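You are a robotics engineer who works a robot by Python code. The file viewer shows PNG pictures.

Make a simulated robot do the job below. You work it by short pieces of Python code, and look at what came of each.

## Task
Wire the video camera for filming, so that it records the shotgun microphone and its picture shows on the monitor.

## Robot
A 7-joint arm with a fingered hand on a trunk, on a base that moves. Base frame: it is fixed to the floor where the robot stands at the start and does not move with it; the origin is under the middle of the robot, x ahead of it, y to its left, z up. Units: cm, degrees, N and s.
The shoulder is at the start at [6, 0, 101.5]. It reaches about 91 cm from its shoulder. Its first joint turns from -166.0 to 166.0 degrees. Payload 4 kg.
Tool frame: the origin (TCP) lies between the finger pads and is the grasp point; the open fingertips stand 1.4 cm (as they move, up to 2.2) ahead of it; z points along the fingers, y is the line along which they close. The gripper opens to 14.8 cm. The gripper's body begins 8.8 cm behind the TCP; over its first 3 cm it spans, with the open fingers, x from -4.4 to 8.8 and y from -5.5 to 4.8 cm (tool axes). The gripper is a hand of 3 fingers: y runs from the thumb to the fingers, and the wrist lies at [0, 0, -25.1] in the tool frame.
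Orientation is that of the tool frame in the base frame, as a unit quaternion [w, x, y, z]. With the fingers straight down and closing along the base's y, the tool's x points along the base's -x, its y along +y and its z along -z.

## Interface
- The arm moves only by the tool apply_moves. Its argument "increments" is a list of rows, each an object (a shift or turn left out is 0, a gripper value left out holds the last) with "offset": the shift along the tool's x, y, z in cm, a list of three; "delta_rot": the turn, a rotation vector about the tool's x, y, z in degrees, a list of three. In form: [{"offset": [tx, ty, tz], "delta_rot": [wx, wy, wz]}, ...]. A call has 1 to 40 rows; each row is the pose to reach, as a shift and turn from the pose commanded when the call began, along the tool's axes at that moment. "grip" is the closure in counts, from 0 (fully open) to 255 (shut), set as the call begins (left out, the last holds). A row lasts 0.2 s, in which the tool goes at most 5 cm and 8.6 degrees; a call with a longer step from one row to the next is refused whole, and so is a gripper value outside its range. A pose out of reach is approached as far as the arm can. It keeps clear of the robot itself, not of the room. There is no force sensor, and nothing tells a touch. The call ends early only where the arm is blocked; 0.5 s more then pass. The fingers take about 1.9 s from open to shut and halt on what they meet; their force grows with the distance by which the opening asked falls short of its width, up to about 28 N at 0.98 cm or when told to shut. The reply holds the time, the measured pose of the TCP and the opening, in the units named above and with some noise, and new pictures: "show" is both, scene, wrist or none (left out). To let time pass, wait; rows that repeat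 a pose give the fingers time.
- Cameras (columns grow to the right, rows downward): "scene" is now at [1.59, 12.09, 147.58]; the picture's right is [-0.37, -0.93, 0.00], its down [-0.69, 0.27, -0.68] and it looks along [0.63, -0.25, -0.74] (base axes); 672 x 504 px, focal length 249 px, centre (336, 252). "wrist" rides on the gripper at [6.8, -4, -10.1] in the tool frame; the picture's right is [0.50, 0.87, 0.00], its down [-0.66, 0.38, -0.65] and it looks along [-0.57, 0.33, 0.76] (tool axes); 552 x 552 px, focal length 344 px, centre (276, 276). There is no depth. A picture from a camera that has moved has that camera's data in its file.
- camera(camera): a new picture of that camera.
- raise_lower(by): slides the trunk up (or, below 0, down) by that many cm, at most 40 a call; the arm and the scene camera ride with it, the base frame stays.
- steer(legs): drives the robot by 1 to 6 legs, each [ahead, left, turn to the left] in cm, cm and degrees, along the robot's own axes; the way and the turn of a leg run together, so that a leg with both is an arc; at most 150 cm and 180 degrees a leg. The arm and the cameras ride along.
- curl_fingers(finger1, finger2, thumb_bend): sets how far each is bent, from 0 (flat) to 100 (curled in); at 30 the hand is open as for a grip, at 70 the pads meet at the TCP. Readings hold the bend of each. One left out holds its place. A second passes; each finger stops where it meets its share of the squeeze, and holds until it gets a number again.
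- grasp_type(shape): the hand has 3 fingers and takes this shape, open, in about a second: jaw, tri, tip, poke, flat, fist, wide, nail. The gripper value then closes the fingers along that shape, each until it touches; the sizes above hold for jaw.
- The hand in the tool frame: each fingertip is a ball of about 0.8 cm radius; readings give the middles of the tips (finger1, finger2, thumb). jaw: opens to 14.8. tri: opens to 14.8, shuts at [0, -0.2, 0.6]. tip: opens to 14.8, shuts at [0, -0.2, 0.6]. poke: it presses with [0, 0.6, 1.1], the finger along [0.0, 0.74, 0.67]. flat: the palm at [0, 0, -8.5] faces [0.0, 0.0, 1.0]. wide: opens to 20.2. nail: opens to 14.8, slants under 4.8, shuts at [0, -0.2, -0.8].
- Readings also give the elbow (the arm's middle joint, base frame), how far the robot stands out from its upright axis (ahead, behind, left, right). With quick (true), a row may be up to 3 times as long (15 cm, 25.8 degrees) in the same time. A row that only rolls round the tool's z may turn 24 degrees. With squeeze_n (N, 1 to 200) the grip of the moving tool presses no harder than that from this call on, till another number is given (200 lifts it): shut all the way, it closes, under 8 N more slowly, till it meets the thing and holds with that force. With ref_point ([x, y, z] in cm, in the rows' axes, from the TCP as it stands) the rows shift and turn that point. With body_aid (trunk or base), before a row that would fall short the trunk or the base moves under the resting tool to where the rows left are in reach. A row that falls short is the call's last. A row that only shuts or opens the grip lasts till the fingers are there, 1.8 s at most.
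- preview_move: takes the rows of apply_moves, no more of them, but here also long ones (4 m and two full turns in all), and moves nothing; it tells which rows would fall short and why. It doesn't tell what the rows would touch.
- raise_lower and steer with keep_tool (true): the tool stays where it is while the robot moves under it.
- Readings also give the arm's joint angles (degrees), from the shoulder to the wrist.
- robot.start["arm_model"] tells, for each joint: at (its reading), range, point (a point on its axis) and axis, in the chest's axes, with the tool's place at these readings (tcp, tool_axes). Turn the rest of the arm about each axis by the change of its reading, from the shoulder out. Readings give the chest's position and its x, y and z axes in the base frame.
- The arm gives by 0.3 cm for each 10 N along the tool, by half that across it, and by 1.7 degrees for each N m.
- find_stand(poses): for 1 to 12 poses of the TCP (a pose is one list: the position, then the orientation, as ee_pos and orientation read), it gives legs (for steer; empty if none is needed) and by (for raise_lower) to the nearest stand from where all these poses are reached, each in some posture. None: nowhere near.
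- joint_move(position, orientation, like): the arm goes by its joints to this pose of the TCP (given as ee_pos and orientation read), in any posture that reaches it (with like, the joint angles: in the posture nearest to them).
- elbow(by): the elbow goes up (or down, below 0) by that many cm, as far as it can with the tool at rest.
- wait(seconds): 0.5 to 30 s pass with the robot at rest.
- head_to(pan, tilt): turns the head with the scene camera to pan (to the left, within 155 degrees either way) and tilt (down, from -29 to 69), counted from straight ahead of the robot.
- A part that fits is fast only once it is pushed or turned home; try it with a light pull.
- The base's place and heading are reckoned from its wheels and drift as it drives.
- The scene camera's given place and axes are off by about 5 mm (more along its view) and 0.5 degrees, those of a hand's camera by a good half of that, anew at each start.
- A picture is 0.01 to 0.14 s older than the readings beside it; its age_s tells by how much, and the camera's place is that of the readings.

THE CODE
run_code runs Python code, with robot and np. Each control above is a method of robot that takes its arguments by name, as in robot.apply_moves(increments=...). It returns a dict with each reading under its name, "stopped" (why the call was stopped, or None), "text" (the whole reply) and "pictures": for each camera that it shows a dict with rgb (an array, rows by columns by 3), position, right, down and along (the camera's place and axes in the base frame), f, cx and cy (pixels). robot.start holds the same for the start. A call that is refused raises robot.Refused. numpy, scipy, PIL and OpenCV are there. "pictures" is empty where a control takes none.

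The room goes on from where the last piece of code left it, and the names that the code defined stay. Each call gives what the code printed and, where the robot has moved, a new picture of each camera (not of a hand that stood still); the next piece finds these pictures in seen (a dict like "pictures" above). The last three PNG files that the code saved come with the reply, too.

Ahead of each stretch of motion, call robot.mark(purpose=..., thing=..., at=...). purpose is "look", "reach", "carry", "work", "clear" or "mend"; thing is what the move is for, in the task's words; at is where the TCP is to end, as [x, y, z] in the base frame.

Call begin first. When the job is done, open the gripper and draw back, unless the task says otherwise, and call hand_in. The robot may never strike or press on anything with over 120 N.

Request:
begin()

```text
The code runs in /workdir/runs/start0.
time: 0.0
ee_pos: [39.11, -5.4, 120.45]
orientation: [0.0, 0.001, 1.0, 0.0]
gripper_width: 14.79
shape: jaw
bend: [30.0, 30.0, 30.0]
fingertips: [[7.05, 4.09, 0.6], [-7.06, 4.06, 0.62], [0.01, -8.2, 0.58]]
joint angles: [4.4, -1.4, -4.7, 79.2, -0.1, 102.2, -99.1]
elbow: [9.18, -0.57, 135.11]
trunk travel left (down, up): [-45.0, 14.0]
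robot x, y, heading: [0.18, 0.37, -0.1]
stands out: [47.5, 28.5, 31.3, 26.1]
chest position: [-0.08, 0.09, 101.6]
chest axes: [[1.0, 0.0, 0.0], [0.0, 1.0, -0.0001], [0.0, 0.0001, 1.0]]
head pan, tilt: [-21.7, 47.5]
at 0 s; pictures: scene, wrist
```

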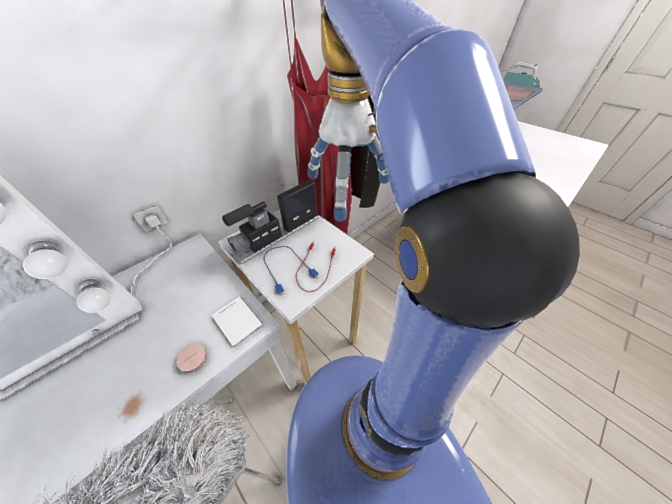

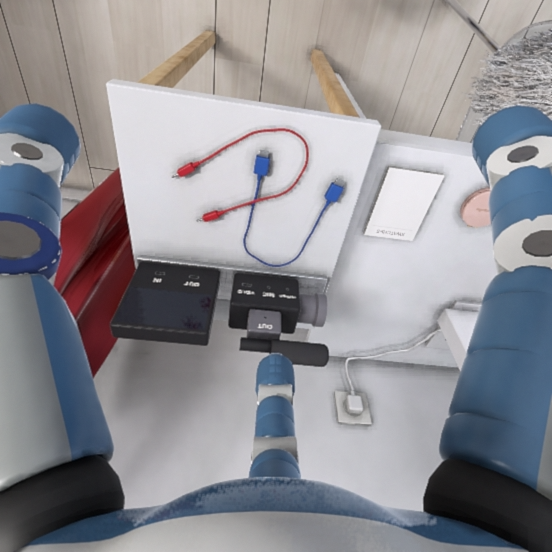

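```python
import numpy as np, json, os
from PIL import Image
print(robot.start.keys())
print(robot.start['arm_model'])
print(robot.start['text'])
for k,p in robot.start['pictures'].items():
    print(k,{a:b for a,b in p.items() if a!='rgb'})
print(os.getcwd(), os.listdir('.'))
def crop(p,box,s,name):
    im=Image.fromarray(np.asarray(p['rgb']).astype(np.uint8)).crop(box)
    im=im.resize((int(im.width*s),int(im.height*s)),Image.LANCZOS); im.save(name)
S0=robot.start['pictures']['scene']; W0=robot.start['pictures']['wrist']
crop(S0,(200,170,390,330),6,'a.png')
crop(W0,(90,70,400,390),4,'b.png')
```

```text
dict_keys(['stopped', 'text', 'time', 'ee_pos', 'orientation', 'gripper_width', 'shape', 'bend', 'fingertips', 'joint angles', 'elbow', 'trunk travel left (down, up)', 'robot x, y, heading', 'stands out', 'chest position', 'chest axes', 'head pan, tilt', 'pictures', 'arm_model'])
{'at': [4.38, -1.43, -4.66, 79.22, -0.12, 102.19, -99.07], 'range': [[-164.0, 164.0], [-84.0, 118.0], [-147.0, 147.0], [2.0, 147.0], [-164.0, 164.0], [-115.0, 115.0], [-172.0, 172.0]], 'point': [[6.0, 0.0, -16.17], [6.0, -0.01, 0.02], [5.75, 0.01, 10.11], [8.77, -0.52, 33.76], [17.99, -2.0, 39.52], [39.22, -5.38, 44.16], [39.22, -5.38, 37.16]], 'axis': [[0.0, 0.0001, -1.0], [0.0763, 0.9971, 0.0001], [-0.0249, 0.0018, 0.9997], [0.157, 0.9876, 0.0021], [0.9652, -0.1539, 0.2114], [0.1574, 0.9875, 0.0], [0.0001, 0.0, -1.0]], 'slides': [False, False, False, False, False, False, False], 'tcp': [39.22, -5.38, 19.1], 'tool_axes': [[-1.0, -0.0002, -0.0001], [-0.0002, 1.0, 0.0], [0.0001, 0.0, -1.0]]}
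time: 0.0
ee_pos: [39.11, -5.4, 120.45]
orientation: [0.0, 0.001, 1.0, 0.0]
gripper_width: 14.79
shape: jaw
bend: [30.0, 30.0, 30.0]
fingertips: [[7.05, 4.09, 0.6], [-7.06, 4.06, 0.62], [0.01, -8.2, 0.58]]
joint angles: [4.4, -1.4, -4.7, 79.2, -0.1, 102.2, -99.1]
elbow: [9.18, -0.57, 135.11]
trunk travel left (down, up): [-45.0, 14.0]
robot x, y, heading: [0.18, 0.37, -0.1]
stands out: [47.5, 28.5, 31.3, 26.1]
chest position: [-0.08, 0.09, 101.6]
chest axes: [[1.0, 0.0, 0.0], [0.0, 1.0, -0.0001], [0.0, 0.0001, 1.0]]
head pan, tilt: [-21.7, 47.5]
scene {'position': array([  1.59,  12.09, 147.58]), 'right': array([-3.692e-01, -9.293e-01,  1.000e-04]), 'down': array([-0.6853,  0.2722, -0.6755]), 'along': array([ 0.6277, -0.2495, -0.7374]), 'f': 249.4, 'cx': 336.0, 'cy': 252.0, 'age_s': 0.024}
wrist {'position': array([ 32.25,  -9.23, 130.75]), 'right': array([-0.4997,  0.8662,  0.    ]), 'down': array([0.6551, 0.378 , 0.6541]), 'along': array([ 0.5666,  0.3269, -0.7563]), 'f': 344.5, 'cx': 276.0, 'cy': 276.0, 'age_s': 0.039}
/workdir/runs/start0 ['now.json', '.link', '.new', '.mark', '.shown', 'printed.txt', 'pics']
at 0 s; pictures: a.png, b.png
```

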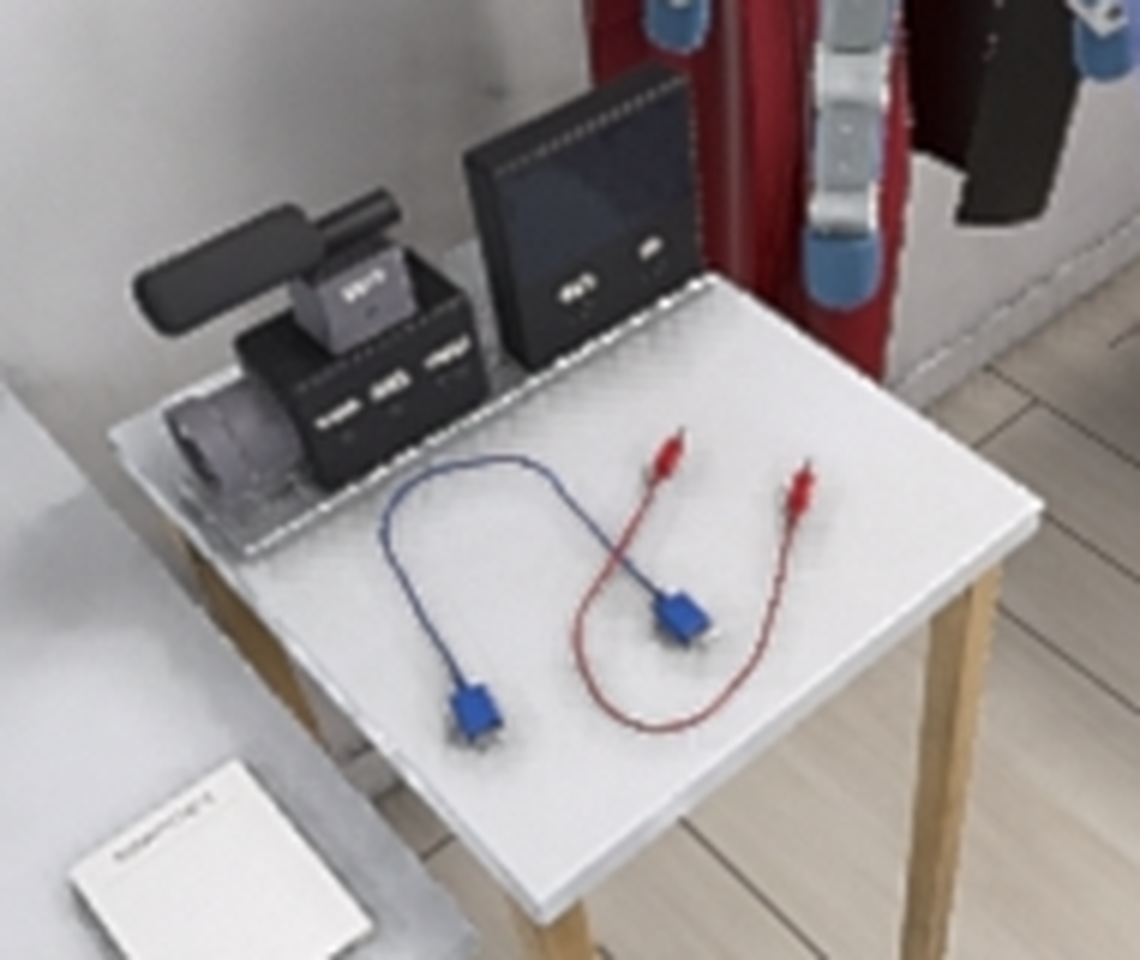

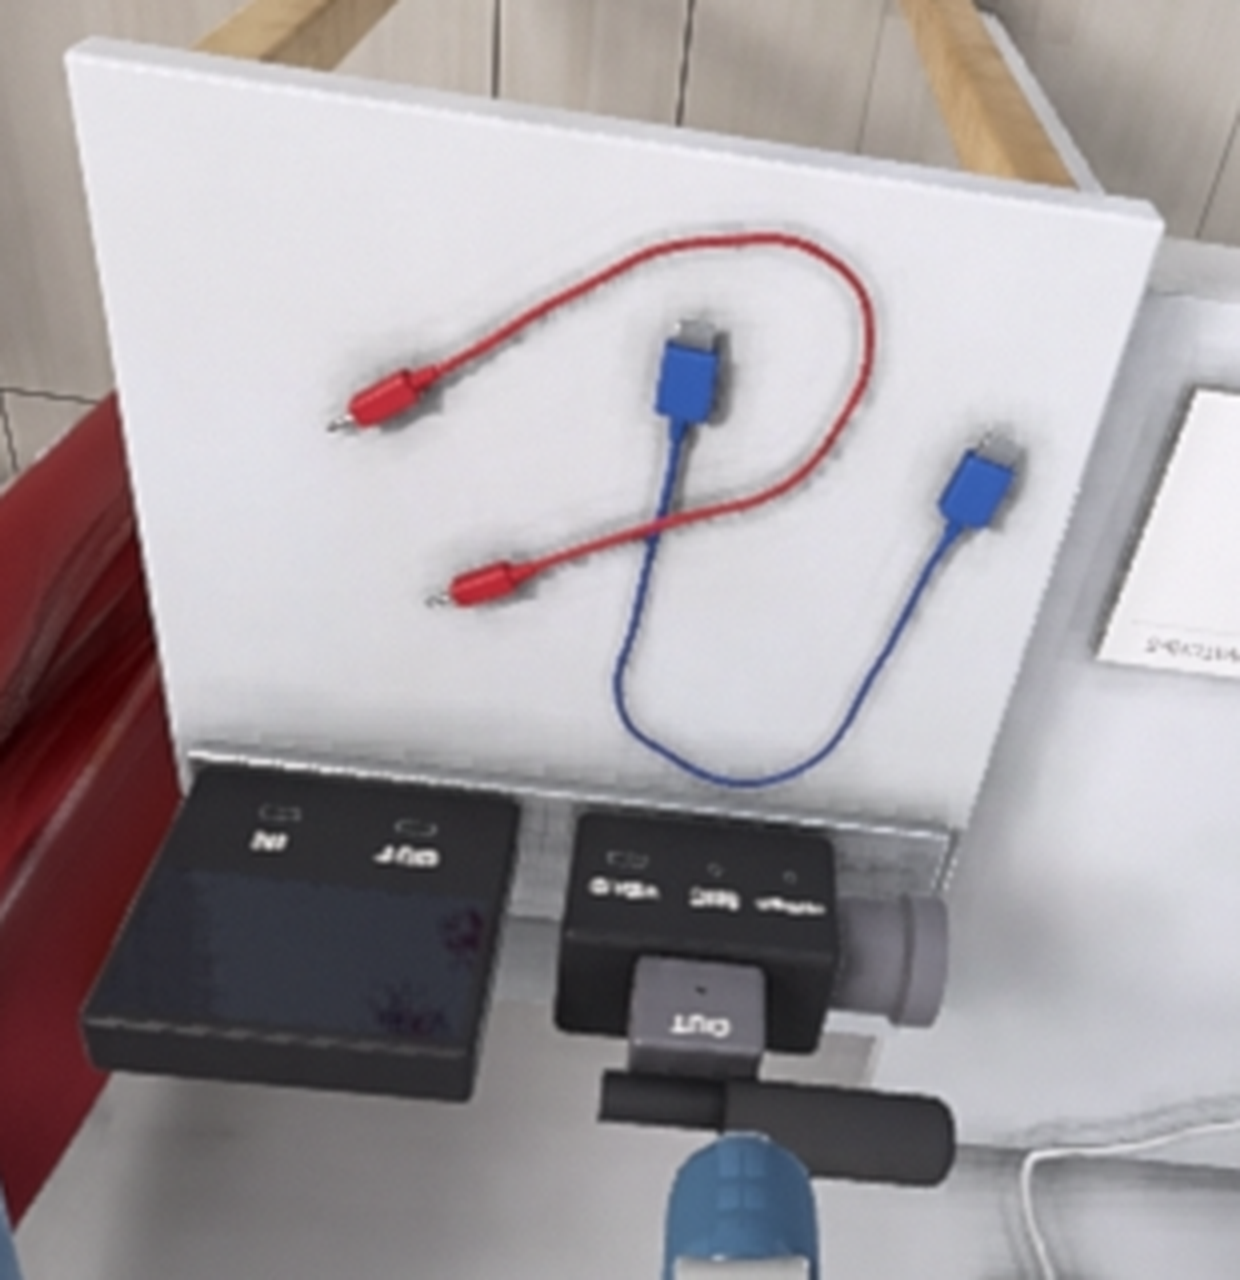

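```python
from scipy.spatial.transform import Rotation as Rot
np.set_printoptions(precision=2,suppress=True,linewidth=160)
def ray(p,u,v):
    d=np.array(p['along'])+np.array(p['right'])*(u-p['cx'])/p['f']+np.array(p['down'])*(v-p['cy'])/p['f']
    return np.array(p['position'],float), d/np.linalg.norm(d)
def proj(p,X):
    d=np.array(X,float)-p['position']; z=d@p['along']
    return np.array([p['cx']+p['f']*(d@p['right'])/z, p['cy']+p['f']*(d@p['down'])/z]).T
def tri(*obs):
    A=np.zeros((3,3));b=np.zeros(3);rs=[]
    for p,u,v in obs:
        o,d=ray(p,u,v);M=np.eye(3)-np.outer(d,d);A+=M;b+=M@o;rs.append((o,d))
    X=np.linalg.solve(A,b)
    return X,[round(float(np.linalg.norm(np.cross(X-o,d))),2) for o,d in rs]
def onz(p,u,v,z):
    o,d=ray(p,u,v);return o+d*(z-o[2])/d[2]
A=lambda x,y:(S0,200+x/6,170+y/6)
B=lambda x,y:(W0,90+x/4,70+y/4)
F={'tab NR':((1043,507),(68,54)),'tab NL':((541,908),(1163,224)),
'blue1':((680,617),(688,381)),'blue2':((476,712),(977,490)),'red1':((800,493),(384,399)),'red2':((668,459),(483,585)),
'red1tip':((808,461),(330,428)),'red2tip':((683,430),(428,603)),
'micOUT':((373,313),(700,990)),'phones':((348,436),(790,877)),'MIC':((396,408),(715,870)),'VIDEO':((449,379),(627,859)),
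'monOUT':((585,313),(416,828)),'monIN':((657,268),(280,812)),'rail R':((712,277),(190,753)),'rail L':((245,551),(948,831)),
'mon top R':((690,78),(85,1022)),'mon top L':((492,168),(472,1050))}
for k,(a,b) in F.items():
    print(k,*tri(A(*a),B(*b)))
```

```text
tab NR [ 52.2  -22.86  80.77] [0.17, 0.17]
tab NL [38.69 11.81 79.48] [0.09, 0.09]
blue1 [52.02 -0.13 80.8 ] [0.41, 0.41]
blue2 [50.31 12.03 80.4 ] [0.32, 0.32]
red1 [58.36 -9.8  80.81] [0.38, 0.38]
red2 [64.37 -3.33 80.34] [0.4, 0.4]
red1tip [ 60.39 -11.15  81.08] [0.42, 0.42]
red2tip [66.38 -5.   80.36] [0.44, 0.44]
micOUT [71.77 11.37 90.82] [0.4, 0.4]
phones [69.34 14.65 84.26] [0.45, 0.45]
MIC [70.93 11.55 83.99] [0.47, 0.47]
VIDEO [72.96  7.96 83.33] [0.51, 0.51]
monOUT [75.39 -1.46 83.92] [0.38, 0.38]
monIN [77.13 -7.04 84.52] [0.52, 0.52]
rail R [ 79.52 -11.54  80.57] [0.57, 0.57]
rail L [66.22 21.98 80.18] [0.62, 0.62]
mon top R [ 79.81 -10.84  96.29] [0.46, 0.46]
mon top L [74.23  2.71 96.48] [0.8, 0.8]
at 0 s; pictures: none, as the robot has not moved
```

```python
def shot(cam,n=6):
    ps=[robot.camera(camera=cam)['pictures'][cam] for _ in range(n)]
    p=dict(ps[-1]); p['rgb']=np.mean([q['rgb'].astype(float) for q in ps],0)
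    for k in ('position','right','down','along'): p[k]=np.mean([q[k] for q in ps],0)
    p['spread']=np.std([q['position'] for q in ps],0)
    return p
W0a=shot('wrist');S0a=shot('scene')
print({a:b for a,b in W0a.items() if a!='rgb'})
print({a:b for a,b in S0a.items() if a!='rgb'})
crop(S0a,(280,40,420,240),6,'a.png')
im=Image.fromarray(np.clip(255*(W0a['rgb']/255)**0.6,0,255).astype(np.uint8)).crop((130,250,330,350)).rotate(180).resize((1400,700),Image.LANCZOS);im.save('b.png')
crop(W0a,(160,130,360,240),7,'c.png')
```

```text
{'position': array([ 32.25,  -9.23, 130.75]), 'right': array([-0.5 ,  0.87,  0.  ]), 'down': array([0.66, 0.38, 0.65]), 'along': array([ 0.57,  0.33, -0.76]), 'f': 344.5, 'cx': 276.0, 'cy': 276.0, 'age_s': 0.039, 'spread': array([0., 0., 0.])}
{'position': array([  1.59,  12.09, 147.58]), 'right': array([-0.37, -0.93,  0.  ]), 'down': array([-0.69,  0.27, -0.68]), 'along': array([ 0.63, -0.25, -0.74]), 'f': 249.4, 'cx': 336.0, 'cy': 252.0, 'age_s': 0.024, 'spread': array([0., 0., 0.])}
at 0 s; pictures: a.png, b.png, c.png
```

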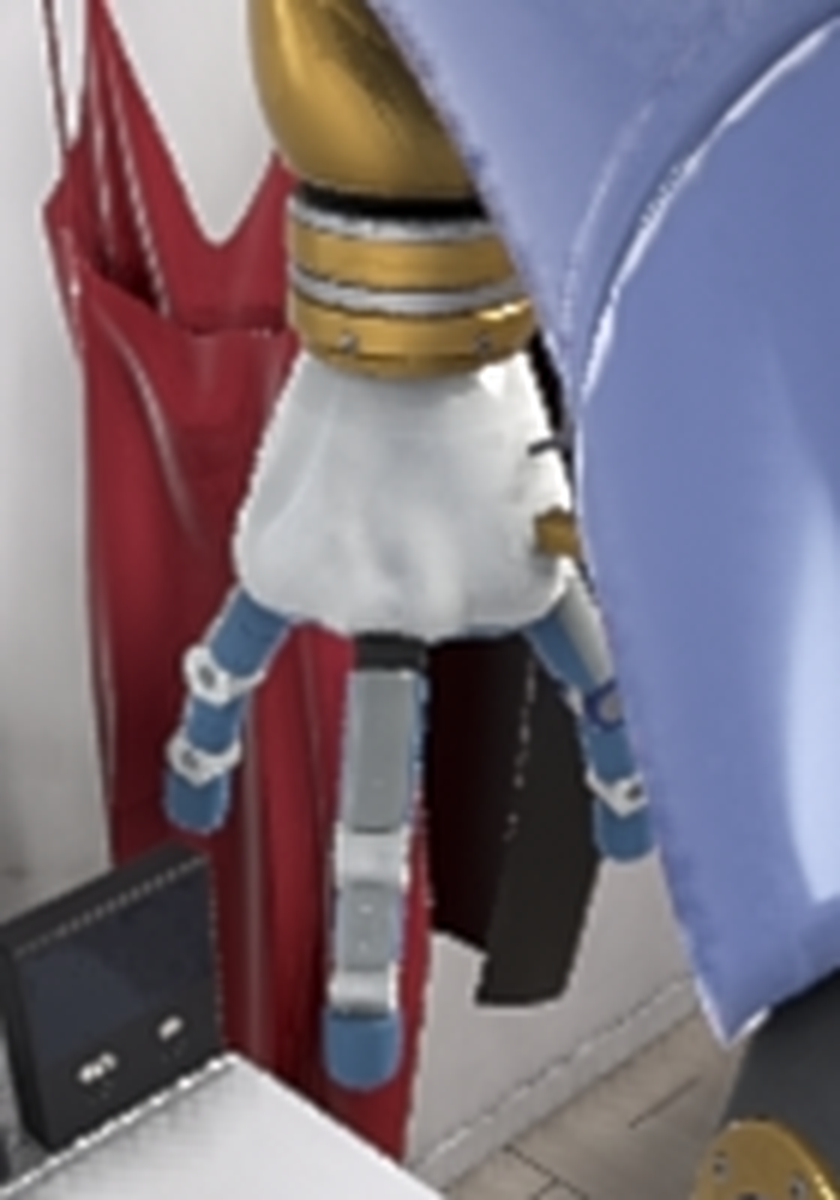

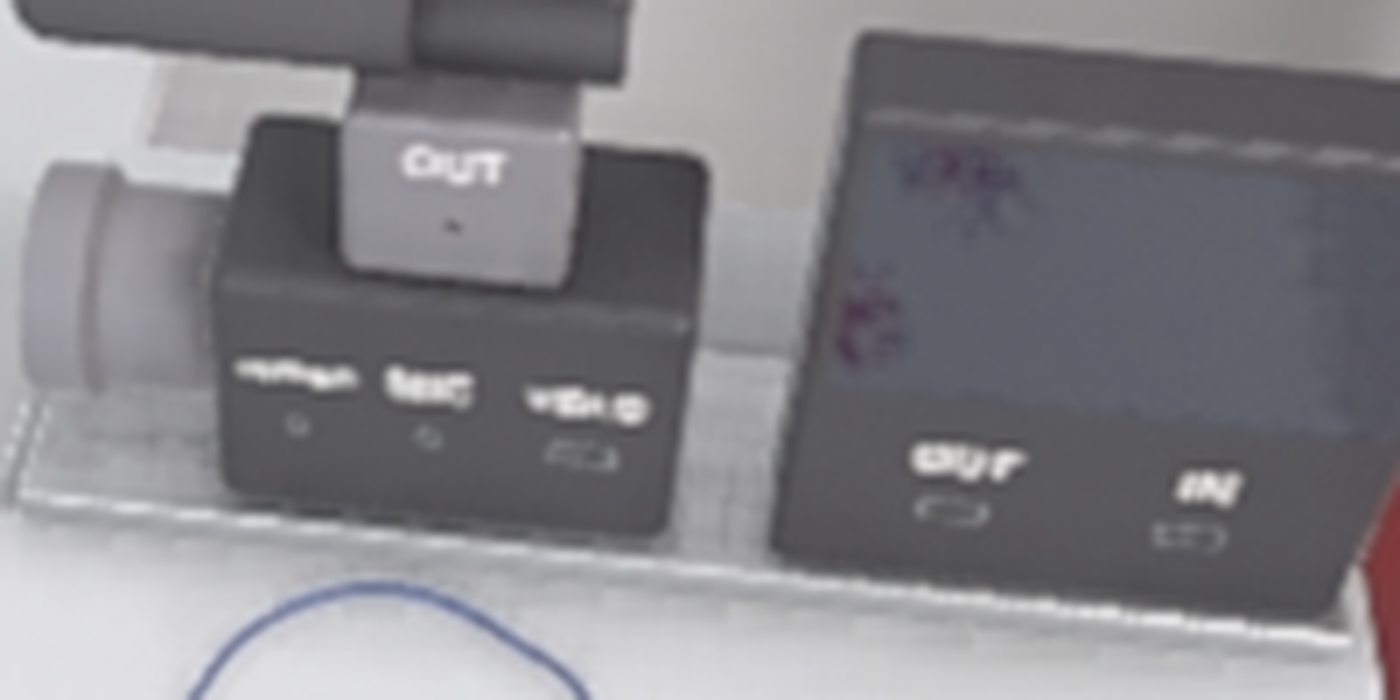

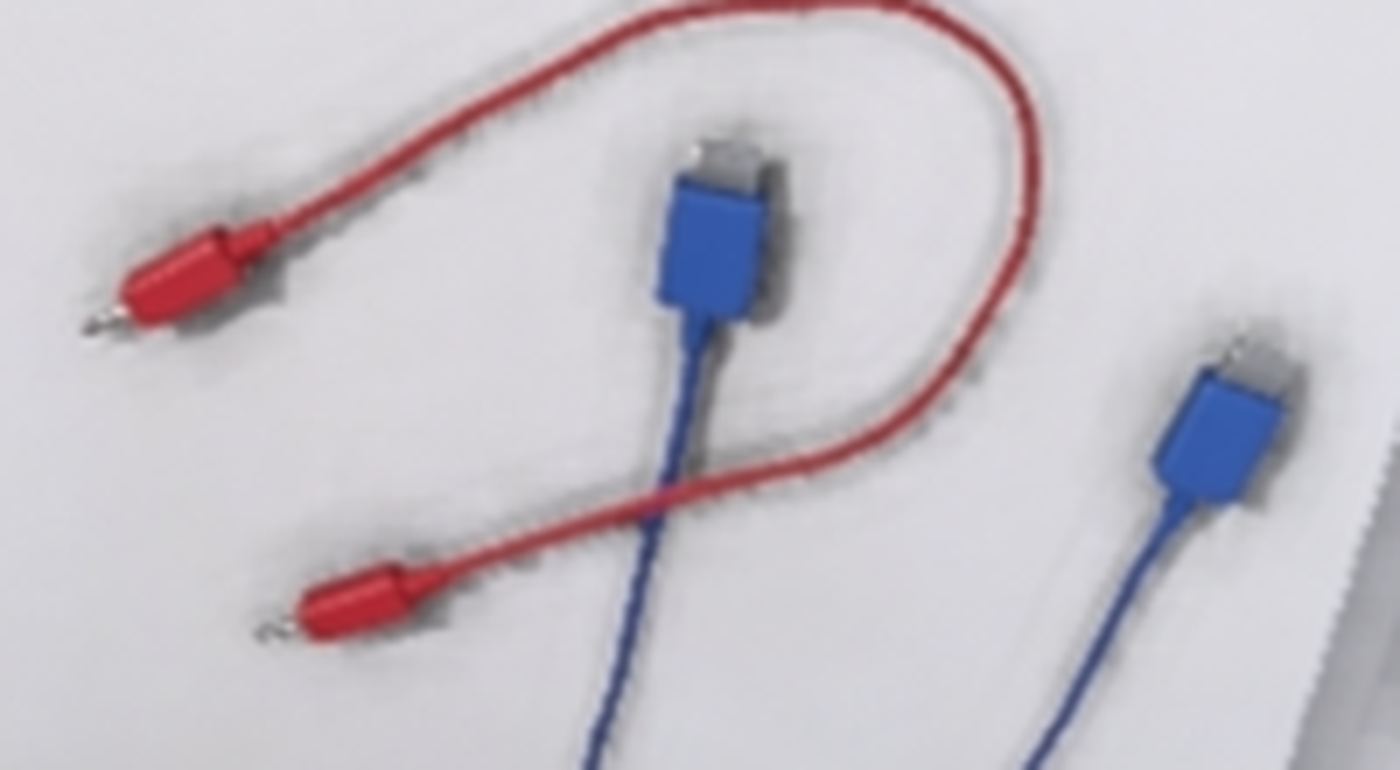

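```python
C=lambda x,y:(W0,160+x/7,130+y/7)
Z=80.8
for n,pts in {'blue1':[(677,177),(768,197),(750,318),(657,298),(728,140)],'blue2':[(1205,368),(1285,402),(1232,505),(1152,470),(1268,338)],'red1':[(82,332),(128,308),(232,250),(278,232),(120,290),(140,326)],'red2':[(255,635),(302,622),(405,590),(450,577),(298,602),(312,643)]}.items():
    P=np.array([onz(*C(*q),Z) for q in pts]);print(n,P[:,:2].tolist().__repr__()[:0]);print(P[:,:2].T, np.linalg.norm(np.diff(P,axis=0),axis=1))
red=[(440,372),(540,312),(650,254),(770,237),(830,258),(868,320),(858,395),(810,470),(755,502),(660,527),(535,570)]
blue=[(678,440),(660,520),(635,620),(617,690),(635,735),(700,775),(750,785),(810,765),(850,715),(900,630),(950,540)]
for c in (red,blue):
    P=np.array([onz(*B(*q),80.3) for q in c]);print(P[:,:2].T,np.linalg.norm(np.diff(P,axis=0),axis=1).sum())
def Rtool(head,tilt):
    # plug direction (tool -x, levelled) has heading 'head'; fingers lean forward by tilt
    R0=np.array([[-1,0,0],[0,1,0],[0,0,-1.]])
    return Rot.from_euler('z',head,degrees=True).as_matrix()@Rot.from_euler('y',-tilt,degrees=True).as_matrix()@R0
def quat(R):
    q=Rot.from_matrix(R).as_quat();return [q[3],q[0],q[1],q[2]]
def pose(p,R): return [float(x) for x in list(p)+quat(R)]
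print(Rtool(0,30))
poses={'red2':pose([64.4,-3.3,81],Rtool(-40,30)),'red1':pose([58.4,-9.8,81],Rtool(-40,30)),'mic':pose([68.5,10.5,84],Rtool(21.7,30)),'out':pose([69.5,10.5,91],Rtool(21.7,30)),'in':pose([75,-8,84],Rtool(21.7,30)),'blue1':pose([52,0,81],Rtool(200,30)),'blue2':pose([50.3,12,81],Rtool(185,30))}
for k,v in poses.items(): print(k,robot.find_stand(poses=[v])['text'])
print(robot.find_stand(poses=list(poses.values()))['text'])
```

```text
blue1 
[[50.75 50.17 52.72 53.33 49.53]
 [-1.83  0.03  1.01 -0.96 -1.28]] [1.96 2.73 2.07 3.81]
blue2 
[[48.7  48.47 51.14 51.34 47.43]
 [10.33 12.36 12.87 10.76 11.11]] [2.05 2.72 2.13 3.92]
red1 
[[ 60.33  59.3   56.93  56.06  58.99  59.56]
 [-11.53 -10.84  -9.36  -8.65 -11.13 -10.48]] [1.24 2.8  1.12 3.84 0.87]
red2 
[[65.71 64.8  62.76 61.91 64.34 65.23]
 [-5.39 -4.55 -2.77 -1.99 -4.84 -4.12]] [1.23 2.71 1.16 3.75 1.15]
[[56.26 52.3  48.45 45.81 45.36 46.54 49.14 52.68 54.98 57.88 62.26]
 [-8.62 -6.29 -3.75 -0.35  1.88  4.28  5.53  5.58  4.39  1.6  -1.99]] 37.15904143596884
[[54.18 57.6  62.36 66.03 67.87 68.44 67.79 65.35 61.99 57.09 52.46]
 [ 0.45  1.45  2.74  3.71  5.55  9.27 11.6  13.43 13.47 12.88 12.2 ]] 37.10822843680846
[[-0.87  0.    0.5 ]
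 [ 0.    1.    0.  ]
 [-0.5   0.   -0.87]]
red2 legs: []
by: 0.0
red1 legs: []
by: 0.0
mic legs: []
by: 0.0
out legs: []
by: 0.0
in legs: [[7.5, 0.0, 0.0]]
by: 0.0
blue1 legs: [[7.5, 0.0, 0.0]]
by: 0.0
blue2 legs: [[7.5, 0.0, 0.0]]
by: 0.0
legs: [[7.5, 0.0, 0.0]]
by: 0.0
at 0 s; pictures: scene, wrist
```

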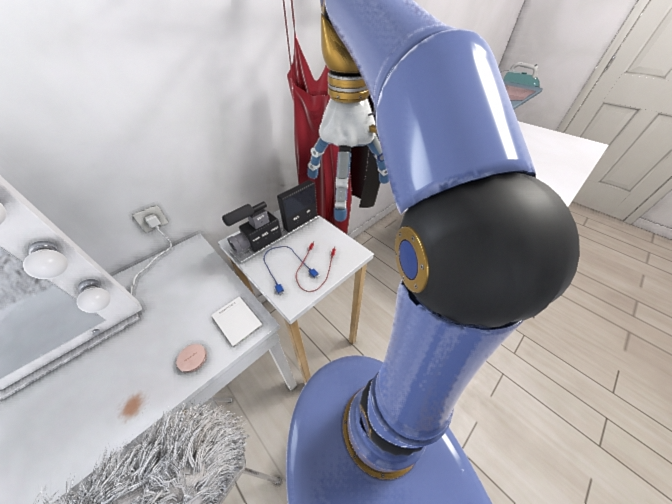

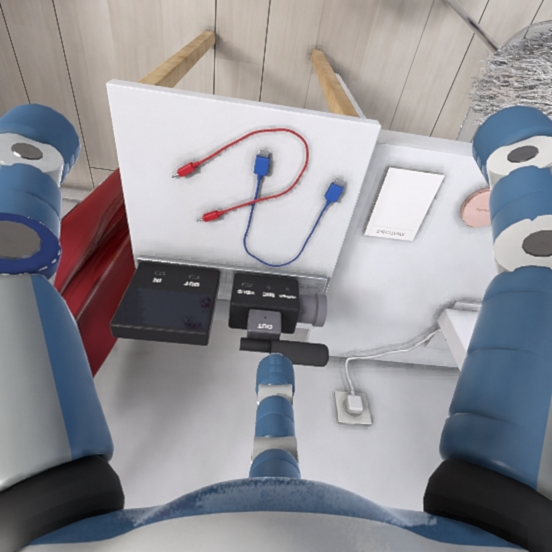

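```python
from scipy.optimize import least_squares
AM=robot.start['arm_model']
q0=np.array(AM['at']);RNG=np.array(AM['range']);PT=np.array(AM['point']);AX=np.array(AM['axis']);AX/=np.linalg.norm(AX,axis=1)[:,None]
TCP0=np.array(AM['tcp']);RT0=np.array(AM['tool_axes']).T
def fk(q,all=False):
    R=np.eye(3);t=np.zeros(3);pts=[]
    for i in range(7):
        pts.append(R@PT[i]+t)
        Ri=Rot.from_rotvec(AX[i]*np.radians(q[i]-q0[i])).as_matrix()
        t=t+R@(PT[i]-Ri@PT[i]);R=R@Ri
    return (R@TCP0+t,R@RT0,pts) if all else (R@TCP0+t,R@RT0)
def ik(p,R,chest,qi,head=0,w=0.002):
    Rc=Rot.from_euler('z',head,degrees=True).as_matrix()
    pc=Rc.T@(np.array(p)-chest);Rr=Rc.T@R
    def f(q):
        a,b=fk(q);return np.r_[a-pc,Rot.from_matrix(b@Rr.T).as_rotvec()*30,w*(q-qi)]
    s=least_squares(f,np.clip(qi,RNG[:,0]+1,RNG[:,1]-1),bounds=(RNG[:,0],RNG[:,1]));return s.x,np.linalg.norm(s.fun[:6])
def Rb(head,tilt):
    # plug along tool +y (levelled) with this heading; the hand leans back by tilt
    R0=np.array([[0,1,0],[1,0,0],[0,0,-1.]])
    return Rot.from_euler('z',head,degrees=True).as_matrix()@Rot.from_euler('y',-tilt,degrees=True).as_matrix()@R0
print(Rb(0,15),np.linalg.det(Rb(0,15)))
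print('feet',onz(W0,210,38,0),onz(W0,316,55,0),onz(S0,353,343,0),onz(S0,293,388,0),onz(S0,278,480,0))
for z in (10,20,30): print(z,[onz(S0,u,v,z)[:2] for u,v in ((345,357),(315,372),(292,420),(287,470),(380,361),(470,460))])
for chest in ([0,0,101.6],[10,-5,101.6],[12,-8,101.6]):
  print(chest)
  for k,(p,h,q7) in {'blue2':([50.5,12,81],190,-160),'blue1':([52,0,81],200,160),'video':([70.3,7,84],21.7,-20),'in':([74.5,-8,84],21.7,-20),'red2':([64,-3,81],-40,40),'out':([69,10.5,91],21.7,-20)}.items():
    q,e=ik(p,Rb(h,15),np.array(chest,float),np.array([0,50,0,50,0,70,q7]));print(' ',k,q.round(0),round(e,2))
```

```text
[[ 0.    0.97  0.26]
 [ 1.    0.    0.  ]
 [ 0.    0.26 -0.97]] 0.9999999999999998
feet [ 54.95 -20.07   0.  ] [42.07 11.34  0.  ] [ 54.46 -19.94   0.  ] [43.99 19.99  0.  ] [11.07 35.56  0.  ]
10 [array([ 45.47, -10.59]), array([44.2 ,  6.87]), array([28.27, 23.37]), array([12.08, 29.81]), array([ 36.64, -27.15]), array([-13.45, -43.1 ])]
20 [array([42.28, -8.94]), array([41.1 ,  7.25]), array([26.33, 22.55]), array([11.31, 28.52]), array([ 34.09, -24.29]), array([-12.36, -39.09])]
30 [array([39.09, -7.29]), array([38.01,  7.63]), array([24.39, 21.73]), array([10.55, 27.23]), array([ 31.54, -21.44]), array([-11.27, -35.08])]
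[0, 0, 101.6]
  blue2 [  -8.   44.    9.   88.   -5.   64. -171.] 0.0
  blue1 [ -4.  43.  -2.  89.  -4.  63. 164.] 0.0
  video [ -3.  50.   3.  68.   3.  47. -19.] 0.0
  in [ 11.  62.   5.  46.   4.  60. -33.] 0.0
  red2 [-6. 44. -8. 86. -7. 39. 47.] 0.0
  out [ -7.  44.   3.  67.   2.  55. -14.] 0.0
[10, -5, 101.6]
  blue2 [ -14.   34.   12.  108.   -3.   54. -162.] 0.0
  blue1 [-10.  31.  -0. 112.  -3.  52. 172.] 0.0
  video [ -9.  36.   3.  96.   2.  34. -12.] 0.0
  in [ 10.  41.   6.  86.   5.  40. -31.] 0.0
  red2 [-18.  32. -12. 111. -11.  28.  57.] 0.0
  out [-13.  29.   3.  93.   0.  43.  -6.] 0.0
[12, -8, 101.6]
  blue2 [ -18.   33.   13.  109.   -3.   53. -158.] 0.0
  blue1 [-20.  29.  -7. 115.   2.  51. 172.] 0.0
  video [-14.  34.   2.  99.   1.  32.  -8.] 0.0
  in [  7.  38.   5.  92.   5.  37. -28.] 0.0
  red2 [-23.  30. -13. 114. -12.  28.  63.] 0.0
  out [-18.  27.   3.  96.  -1.  42.  -1.] 0.0
at 0 s; pictures: none, as the robot has not moved
```

```python
from scipy.spatial.transform import Slerp
def Rq(q): return Rot.from_quat([q[1],q[2],q[3],q[0]]).as_matrix()
class St: pass
st=St(); st.p=np.array([39.12,-5.33,120.6]); st.R=np.array([[-1,0,0],[0,1,0],[0,0,-1.]]); st.log=[]
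def plan(wps,v=4.0,w=7.5,ease=True):
    P=[st.p]+[np.array(a,float) for a,b in wps];Rs=[st.R]+[b for a,b in wps]
    c=[0]
    for i in range(1,len(P)):
        c.append(c[-1]+max(np.linalg.norm(P[i]-P[i-1])/v,np.degrees(Rot.from_matrix(Rs[i-1].T@Rs[i]).magnitude())/w,1e-6))
    T=c[-1];n=max(1,int(np.ceil(T-1e-6)))
    if ease and n>=3:
        wt=np.r_[0.5,np.ones(n-1),0.5];s=np.cumsum(wt)/wt.sum()*T
    else: s=np.arange(1,n+1)/n*T
    s=np.clip(s,0,T)
    sl=Slerp(c,Rot.from_matrix(np.array(Rs)));P=np.array(P)
    out=[(np.array([np.interp(x,c,P[:,k]) for k in range(3)]),sl(x).as_matrix()) for x in s]
    return out
def rows_of(path):
    return [{'offset':[round(float(x),4) for x in st.R.T@(p-st.p)],'delta_rot':[round(float(x),4) for x in np.degrees(Rot.from_matrix(st.R.T@R).as_rotvec())]} for p,R in path]
def report(r):
    st.r=r
    print('t',r['time'],'stopped',r['stopped'],'ee',r['ee_pos'],'err',np.array(r['ee_pos'])-st.p,'rot err',np.degrees(Rot.from_matrix(Rq(r['orientation'])@st.R.T).as_rotvec()))
    print('  q',r['joint angles'],'bend',r['bend'],'tips',r['fingertips'],'chest',r['chest position'])
def go(wps,v=4.0,w=7.5,ease=True,**kw):
    path=plan(wps,v,w,ease)
    r=robot.apply_moves(increments=rows_of(path),**kw)
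    st.p,st.R=path[-1]
    report(r)
    if r['stopped']: print(r['text'])
    return r
def pre(wps,v=4.0,w=7.5):
    print(robot.preview_move(increments=rows_of(plan(wps,v,w)))['text'])
def look(cam='wrist',n=3):
    p=shot(cam,n);p['cp']=st.p.copy();p['cR']=st.R.copy();p['r']=st.r;st.log.append(p);return p
pre([([45,5,100],Rb(135,7)),([50.5,11.8,90],Rb(190,15))])
robot.mark(purpose='reach',thing='video cable plug',at=[51.2,11.8,81.5])
r=go([([45,5,100],Rb(135,7))],grip=183)
W1=look()
print(r['text'])
print(st.R.T@(W1['position']-st.p), st.R.T@W1['right'],st.R.T@W1['down'],st.R.T@W1['along'])
```

```text
every row is in reach
fingertips at the last pose, as now bent (base frame): [[47.8, 4.0, 90.5], [45.3, 18.0, 90.5], [58.2, 13.1, 87.3]]
t 2.1 stopped None ee [45.01, 5.01, 99.88] err [ 0.01  0.01 -0.12] rot err [-0.11  0.16  0.02]
  q [-1.6, 11.1, 2.8, 101.5, 4.9, 72.2, -132.4] bend [62.0, 62.0, 56.0] tips [[1.97, 1.22, 0.44], [-2.06, 1.24, 0.39], [-0.06, -3.01, 0.56]] chest [-0.08, 0.08, 101.6]
time: 2.1
ee_pos: [45.01, 5.01, 99.88]
orientation: [-0.025, -0.382, 0.922, 0.056]
gripper_width: 4.42
shape: jaw
bend: [62.0, 62.0, 56.0]
fingertips: [[1.97, 1.22, 0.44], [-2.06, 1.24, 0.39], [-0.06, -3.01, 0.56]]
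joint angles: [-1.6, 11.1, 2.8, 101.5, 4.9, 72.2, -132.4]
elbow: [16.18, 0.27, 133.89]
joints allow a turn about the tool's z of: [310.0, -40.0]
trunk travel left (down, up): [-45.0, 14.0]
robot x, y, heading: [0.18, 0.37, -0.1]
stands out: [51.4, 28.5, 31.3, 26.1]
chest position: [-0.08, 0.08, 101.6]
chest axes: [[1.0, 0.0, 0.0], [0.0, 1.0, 0.0], [0.0, 0.0, 1.0]]
head pan, tilt: [-21.7, 47.5]
[ 6.79 -3.84 -9.88] [ 0.5   0.87 -0.  ] [-0.66  0.38 -0.65] [-0.56  0.33  0.76]
at 2 s; pictures: scene, wrist
```

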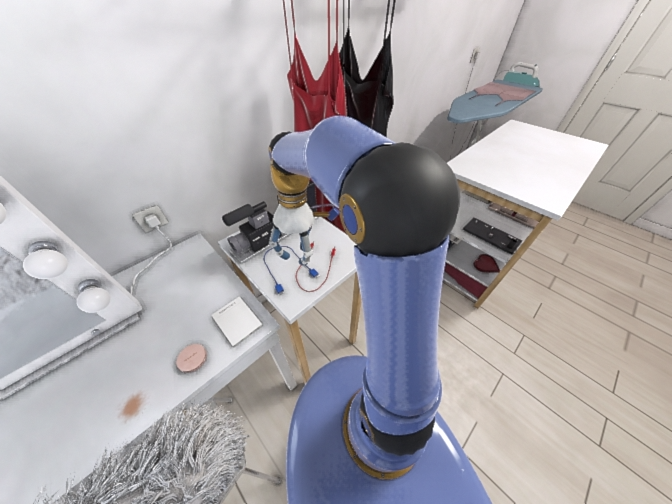

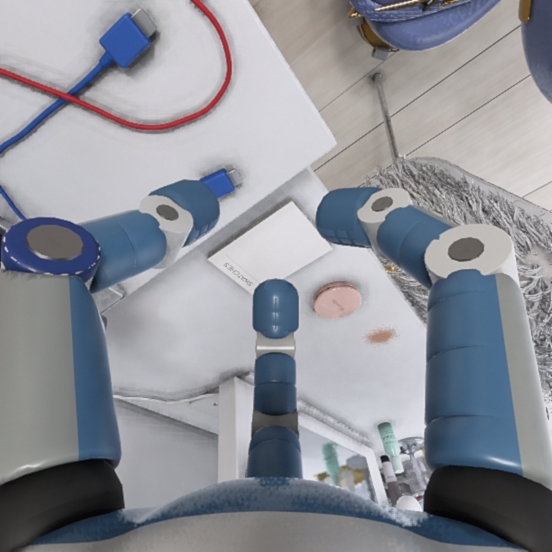

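```python
r=robot.curl_fingers(finger1=58,finger2=58,thumb_bend=100);report(r)
W2=look();S2=look('scene')
crop(W2,(0,0,552,552),2,'a.png');crop(S2,(240,180,350,300),8,'b.png');crop(W1,(80,0,180,80),10,'c.png')
```

```text
t 3.4 stopped None ee [45.01, 5.01, 99.88] err [ 0.01  0.01 -0.12] rot err [-0.08  0.05 -0.13]
  q [-1.6, 11.0, 2.8, 101.7, 4.9, 72.1, -132.3] bend [57.0, 57.0, 100.0] tips [[2.8, 1.57, 0.61], [-2.8, 1.57, 0.65], [-0.01, 2.8, -3.59]] chest [-0.07, 0.09, 101.6]
at 3 s; pictures: scene, wrist, a.png, b.png, c.png
```

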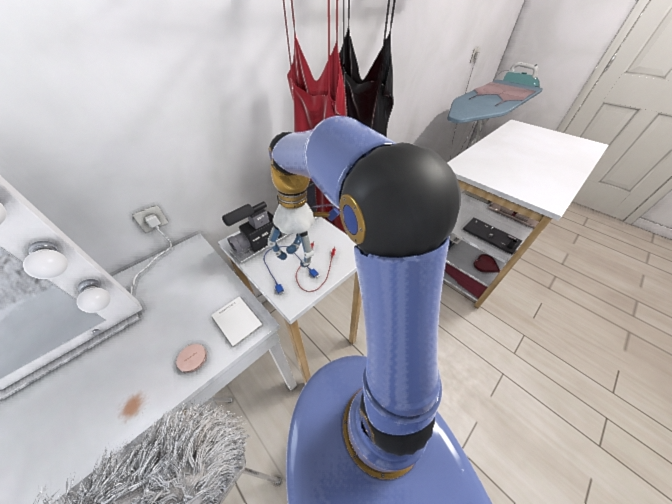

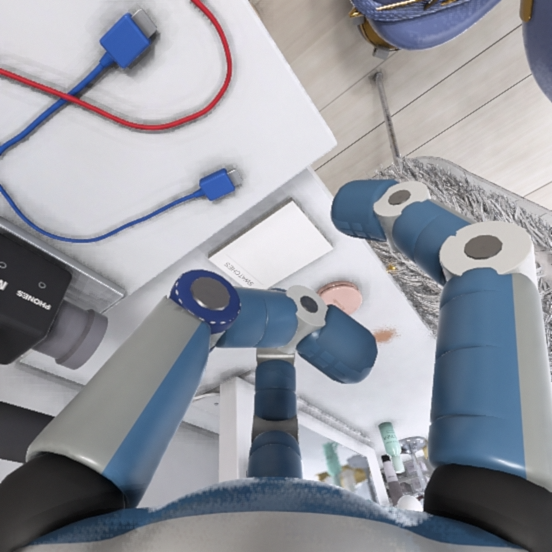

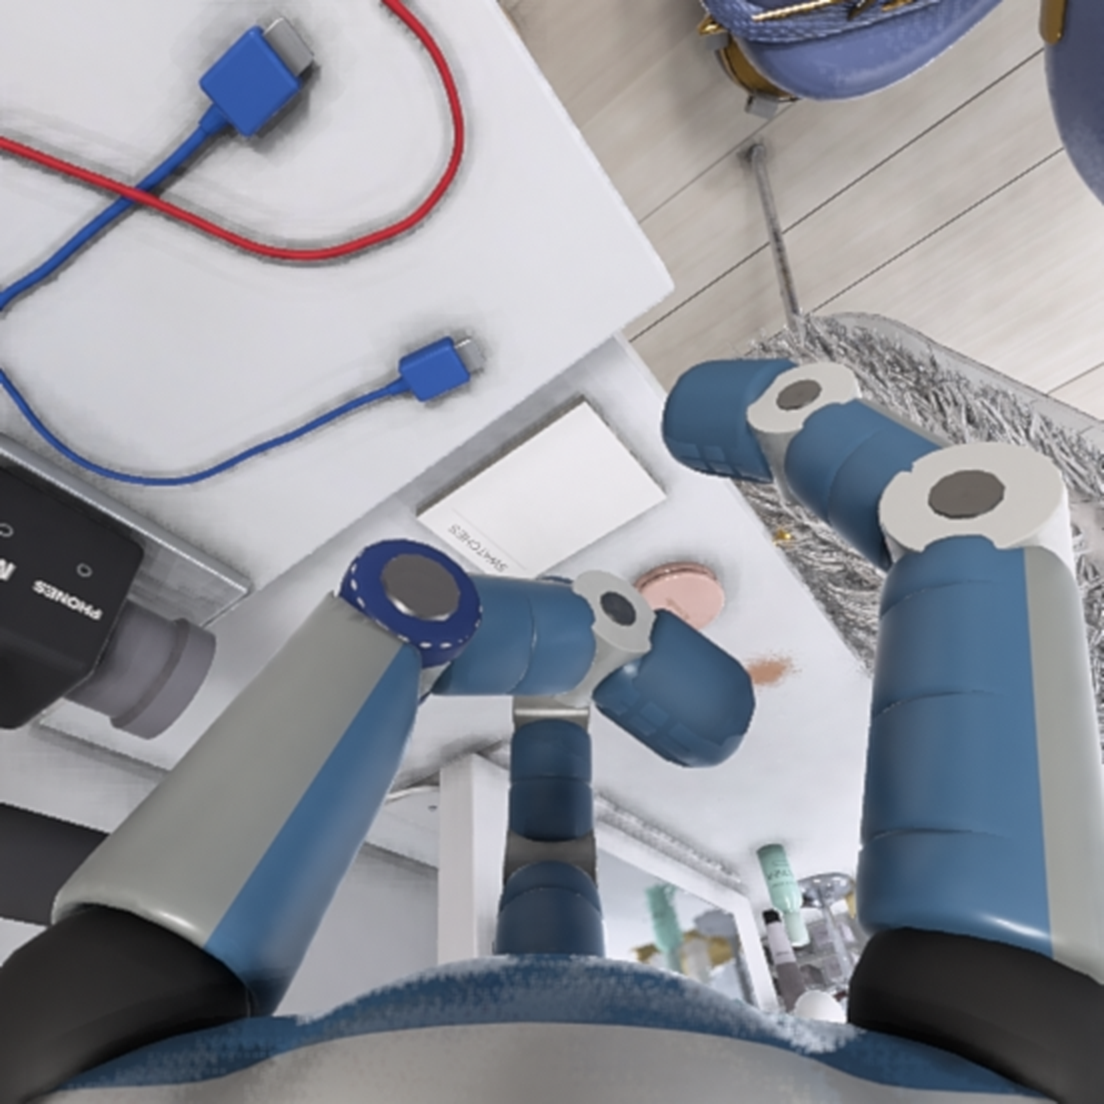

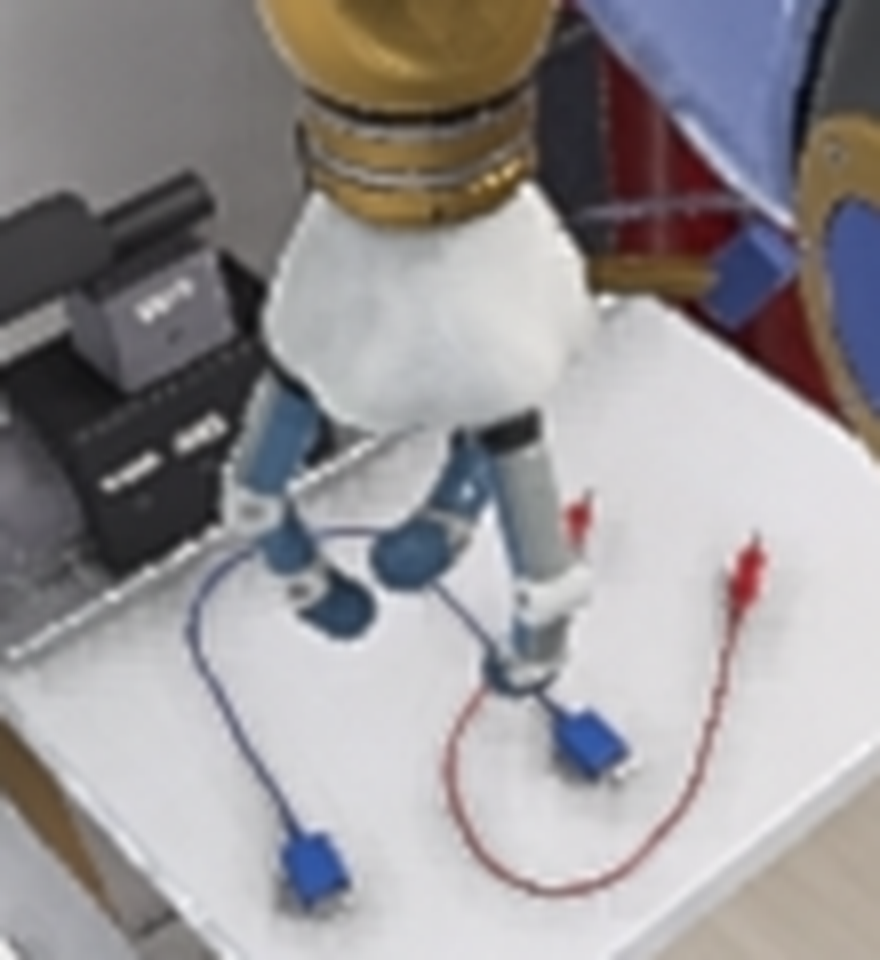

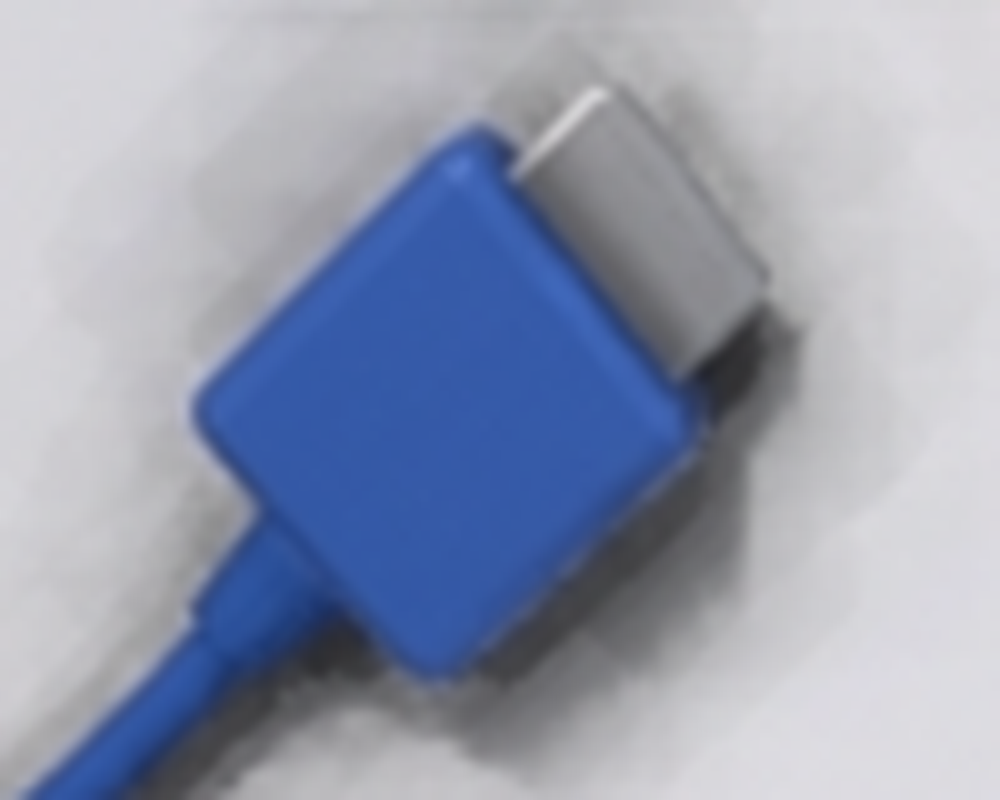

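```python
import cv2
from scipy.spatial import ConvexHull
from scipy import ndimage as ndi
from PIL import ImageDraw
for W in (W1,W2): print(W['position'],np.array(W['right'])*100,np.array(W['down'])*100,W['spread'])
def zoom(p,box,s,name=None,gamma=1.0,marks=(),lines=(),grid=0):
    a=np.clip(255*(np.asarray(p['rgb'],float)/255)**gamma,0,255).astype(np.uint8)
    im=Image.fromarray(a).crop(box);im=im.resize((int(im.width*s),int(im.height*s)),Image.BICUBIC);d=ImageDraw.Draw(im)
    T=lambda q:((q[0]-box[0])*s,(q[1]-box[1])*s)
    if grid:
        for u in range(-(-box[0]//grid)*grid,box[2],grid): d.line([T((u,box[1])),(T((u,0))[0],8)],fill=(255,255,0));d.text((T((u,0))[0]+2,8),str(u),fill=(255,128,0))
        for v in range(-(-box[1]//grid)*grid,box[3],grid): d.line([T((box[0],v)),(8,T((0,v))[1])],fill=(255,255,0));d.text((10,T((0,v))[1]-5),str(v),fill=(255,128,0))
    for L in lines: d.line([T(q) for q in L],fill=(0,255,0),width=1)
    for q in marks:
        x,y=T(q);d.ellipse([x-1.5,y-1.5,x+1.5,y+1.5],fill=(255,255,0))
    if name: im.save(name)
    return im
def fib(n):
    i=np.arange(n)+.5;z=1-2*i/n;a=np.pi*(1+5**.5)*i;return np.c_[np.sqrt(1-z*z)*np.cos(a),np.sqrt(1-z*z)*np.sin(a),z]
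SPH=fib(150)
def rbox(L,Wd,H,rho,x0=0):
    c=np.array([[x0+sx*(L/2-rho),sy*(Wd/2-rho),sz*(H/2-rho)] for sx in(-1,1) for sy in(-1,1) for sz in(-1,1)])
    return (c[:,None]+rho*SPH[None]).reshape(-1,3)
def hull(p,X):
    u=proj(p,X);h=ConvexHull(u);return u[np.r_[h.vertices,h.vertices[0]]],h.equations
def sd(eq,pts): return (pts@eq[:,:2].T+eq[:,2]).max(1)
def Ryp(yaw,pitch=0,roll=0): return Rot.from_euler('ZYX',[yaw,-pitch,roll],degrees=True).as_matrix()
def contour(p,seed,kind='blue',rad=45,thr=0.5):
    a=np.asarray(p['rgb'],float);x0,y0=max(0,int(seed[0]-rad)),max(0,int(seed[1]-rad));a=a[y0:int(seed[1]+rad),x0:int(seed[0]+rad)]
    m=a[...,2]-a[...,1] if kind=='blue' else a[...,0]-(a[...,1]+a[...,2])/2
    m=cv2.resize(m,None,fx=4,fy=4,interpolation=cv2.INTER_CUBIC);sx,sy=int((seed[0]-x0)*4),int((seed[1]-y0)*4)
    ref=np.median(m[sy-8:sy+8,sx-8:sx+8]);lab,_=ndi.label(m>thr*ref);b=(lab==lab[sy,sx]).astype(np.uint8)
    c=max(cv2.findContours(b,cv2.RETR_EXTERNAL,cv2.CHAIN_APPROX_NONE)[0],key=len)[:,0]
    return (c[::3]+.5)/4+[x0,y0]
obs={'b1':[(W0a,contour(W0a,(262,165),rad=22)),(W2,contour(W2,(126,42)))],'b2':[(W0a,contour(W0a,(334,192),rad=22)),(W2,contour(W2,(217,185),rad=30))]}
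def res(x):
    o=[]
    for k,xx in (('b1',x[0:3]),('b2',x[3:6])):
        X=rbox(x[7],x[8],x[9],0.18)@Ryp(xx[2]).T+[xx[0],xx[1],x[6]]
        for p,c in obs[k]: o.append(sd(hull(p,X)[1],c))
    return np.concatenate(o)
s=least_squares(res,[51.9,-0.3,200,50.1,11.7,190,80.5,2.6,2.0,1.0],loss='cauchy',f_scale=0.4,diff_step=1e-5);x=s.x;print(x,np.median(abs(s.fun)))
ims=[]
for k,xx in (('b1',x[0:3]),('b2',x[3:6])):
    X=rbox(x[7],x[8],x[9],0.18)@Ryp(xx[2]).T+[xx[0],xx[1],x[6]]
    for p,c in obs[k]:
        h=hull(p,X)[0];m=h.mean(0).astype(int);ims.append(zoom(p,(m[0]-40,m[1]-40,m[0]+40,m[1]+40),7,lines=[h],marks=c[::2]))
def sheet(ims,name,n=2):
    w=max(i.width for i in ims);h=max(i.height for i in ims);o=Image.new('RGB',(w*n,h*(-(-len(ims)//n))))
    for j,i in enumerate(ims):o.paste(i,(w*(j%n),h*(j//n)))
    o.save(name)
sheet(ims,'a.png')
```

```text
[ 43.75  -3.35 109.34] [-96.13  25.34  10.81] [25.57 67.45 69.26] [0. 0. 0.]
[ 43.63  -3.36 109.58] [-96.1   25.47  10.75] [25.61 67.38 69.31] [0. 0. 0.]
[ 51.81  -0.46 198.69  49.96  11.47 188.44  80.96   2.59   2.03   0.91] 0.34573480591438965
at 3 s; pictures: a.png
```

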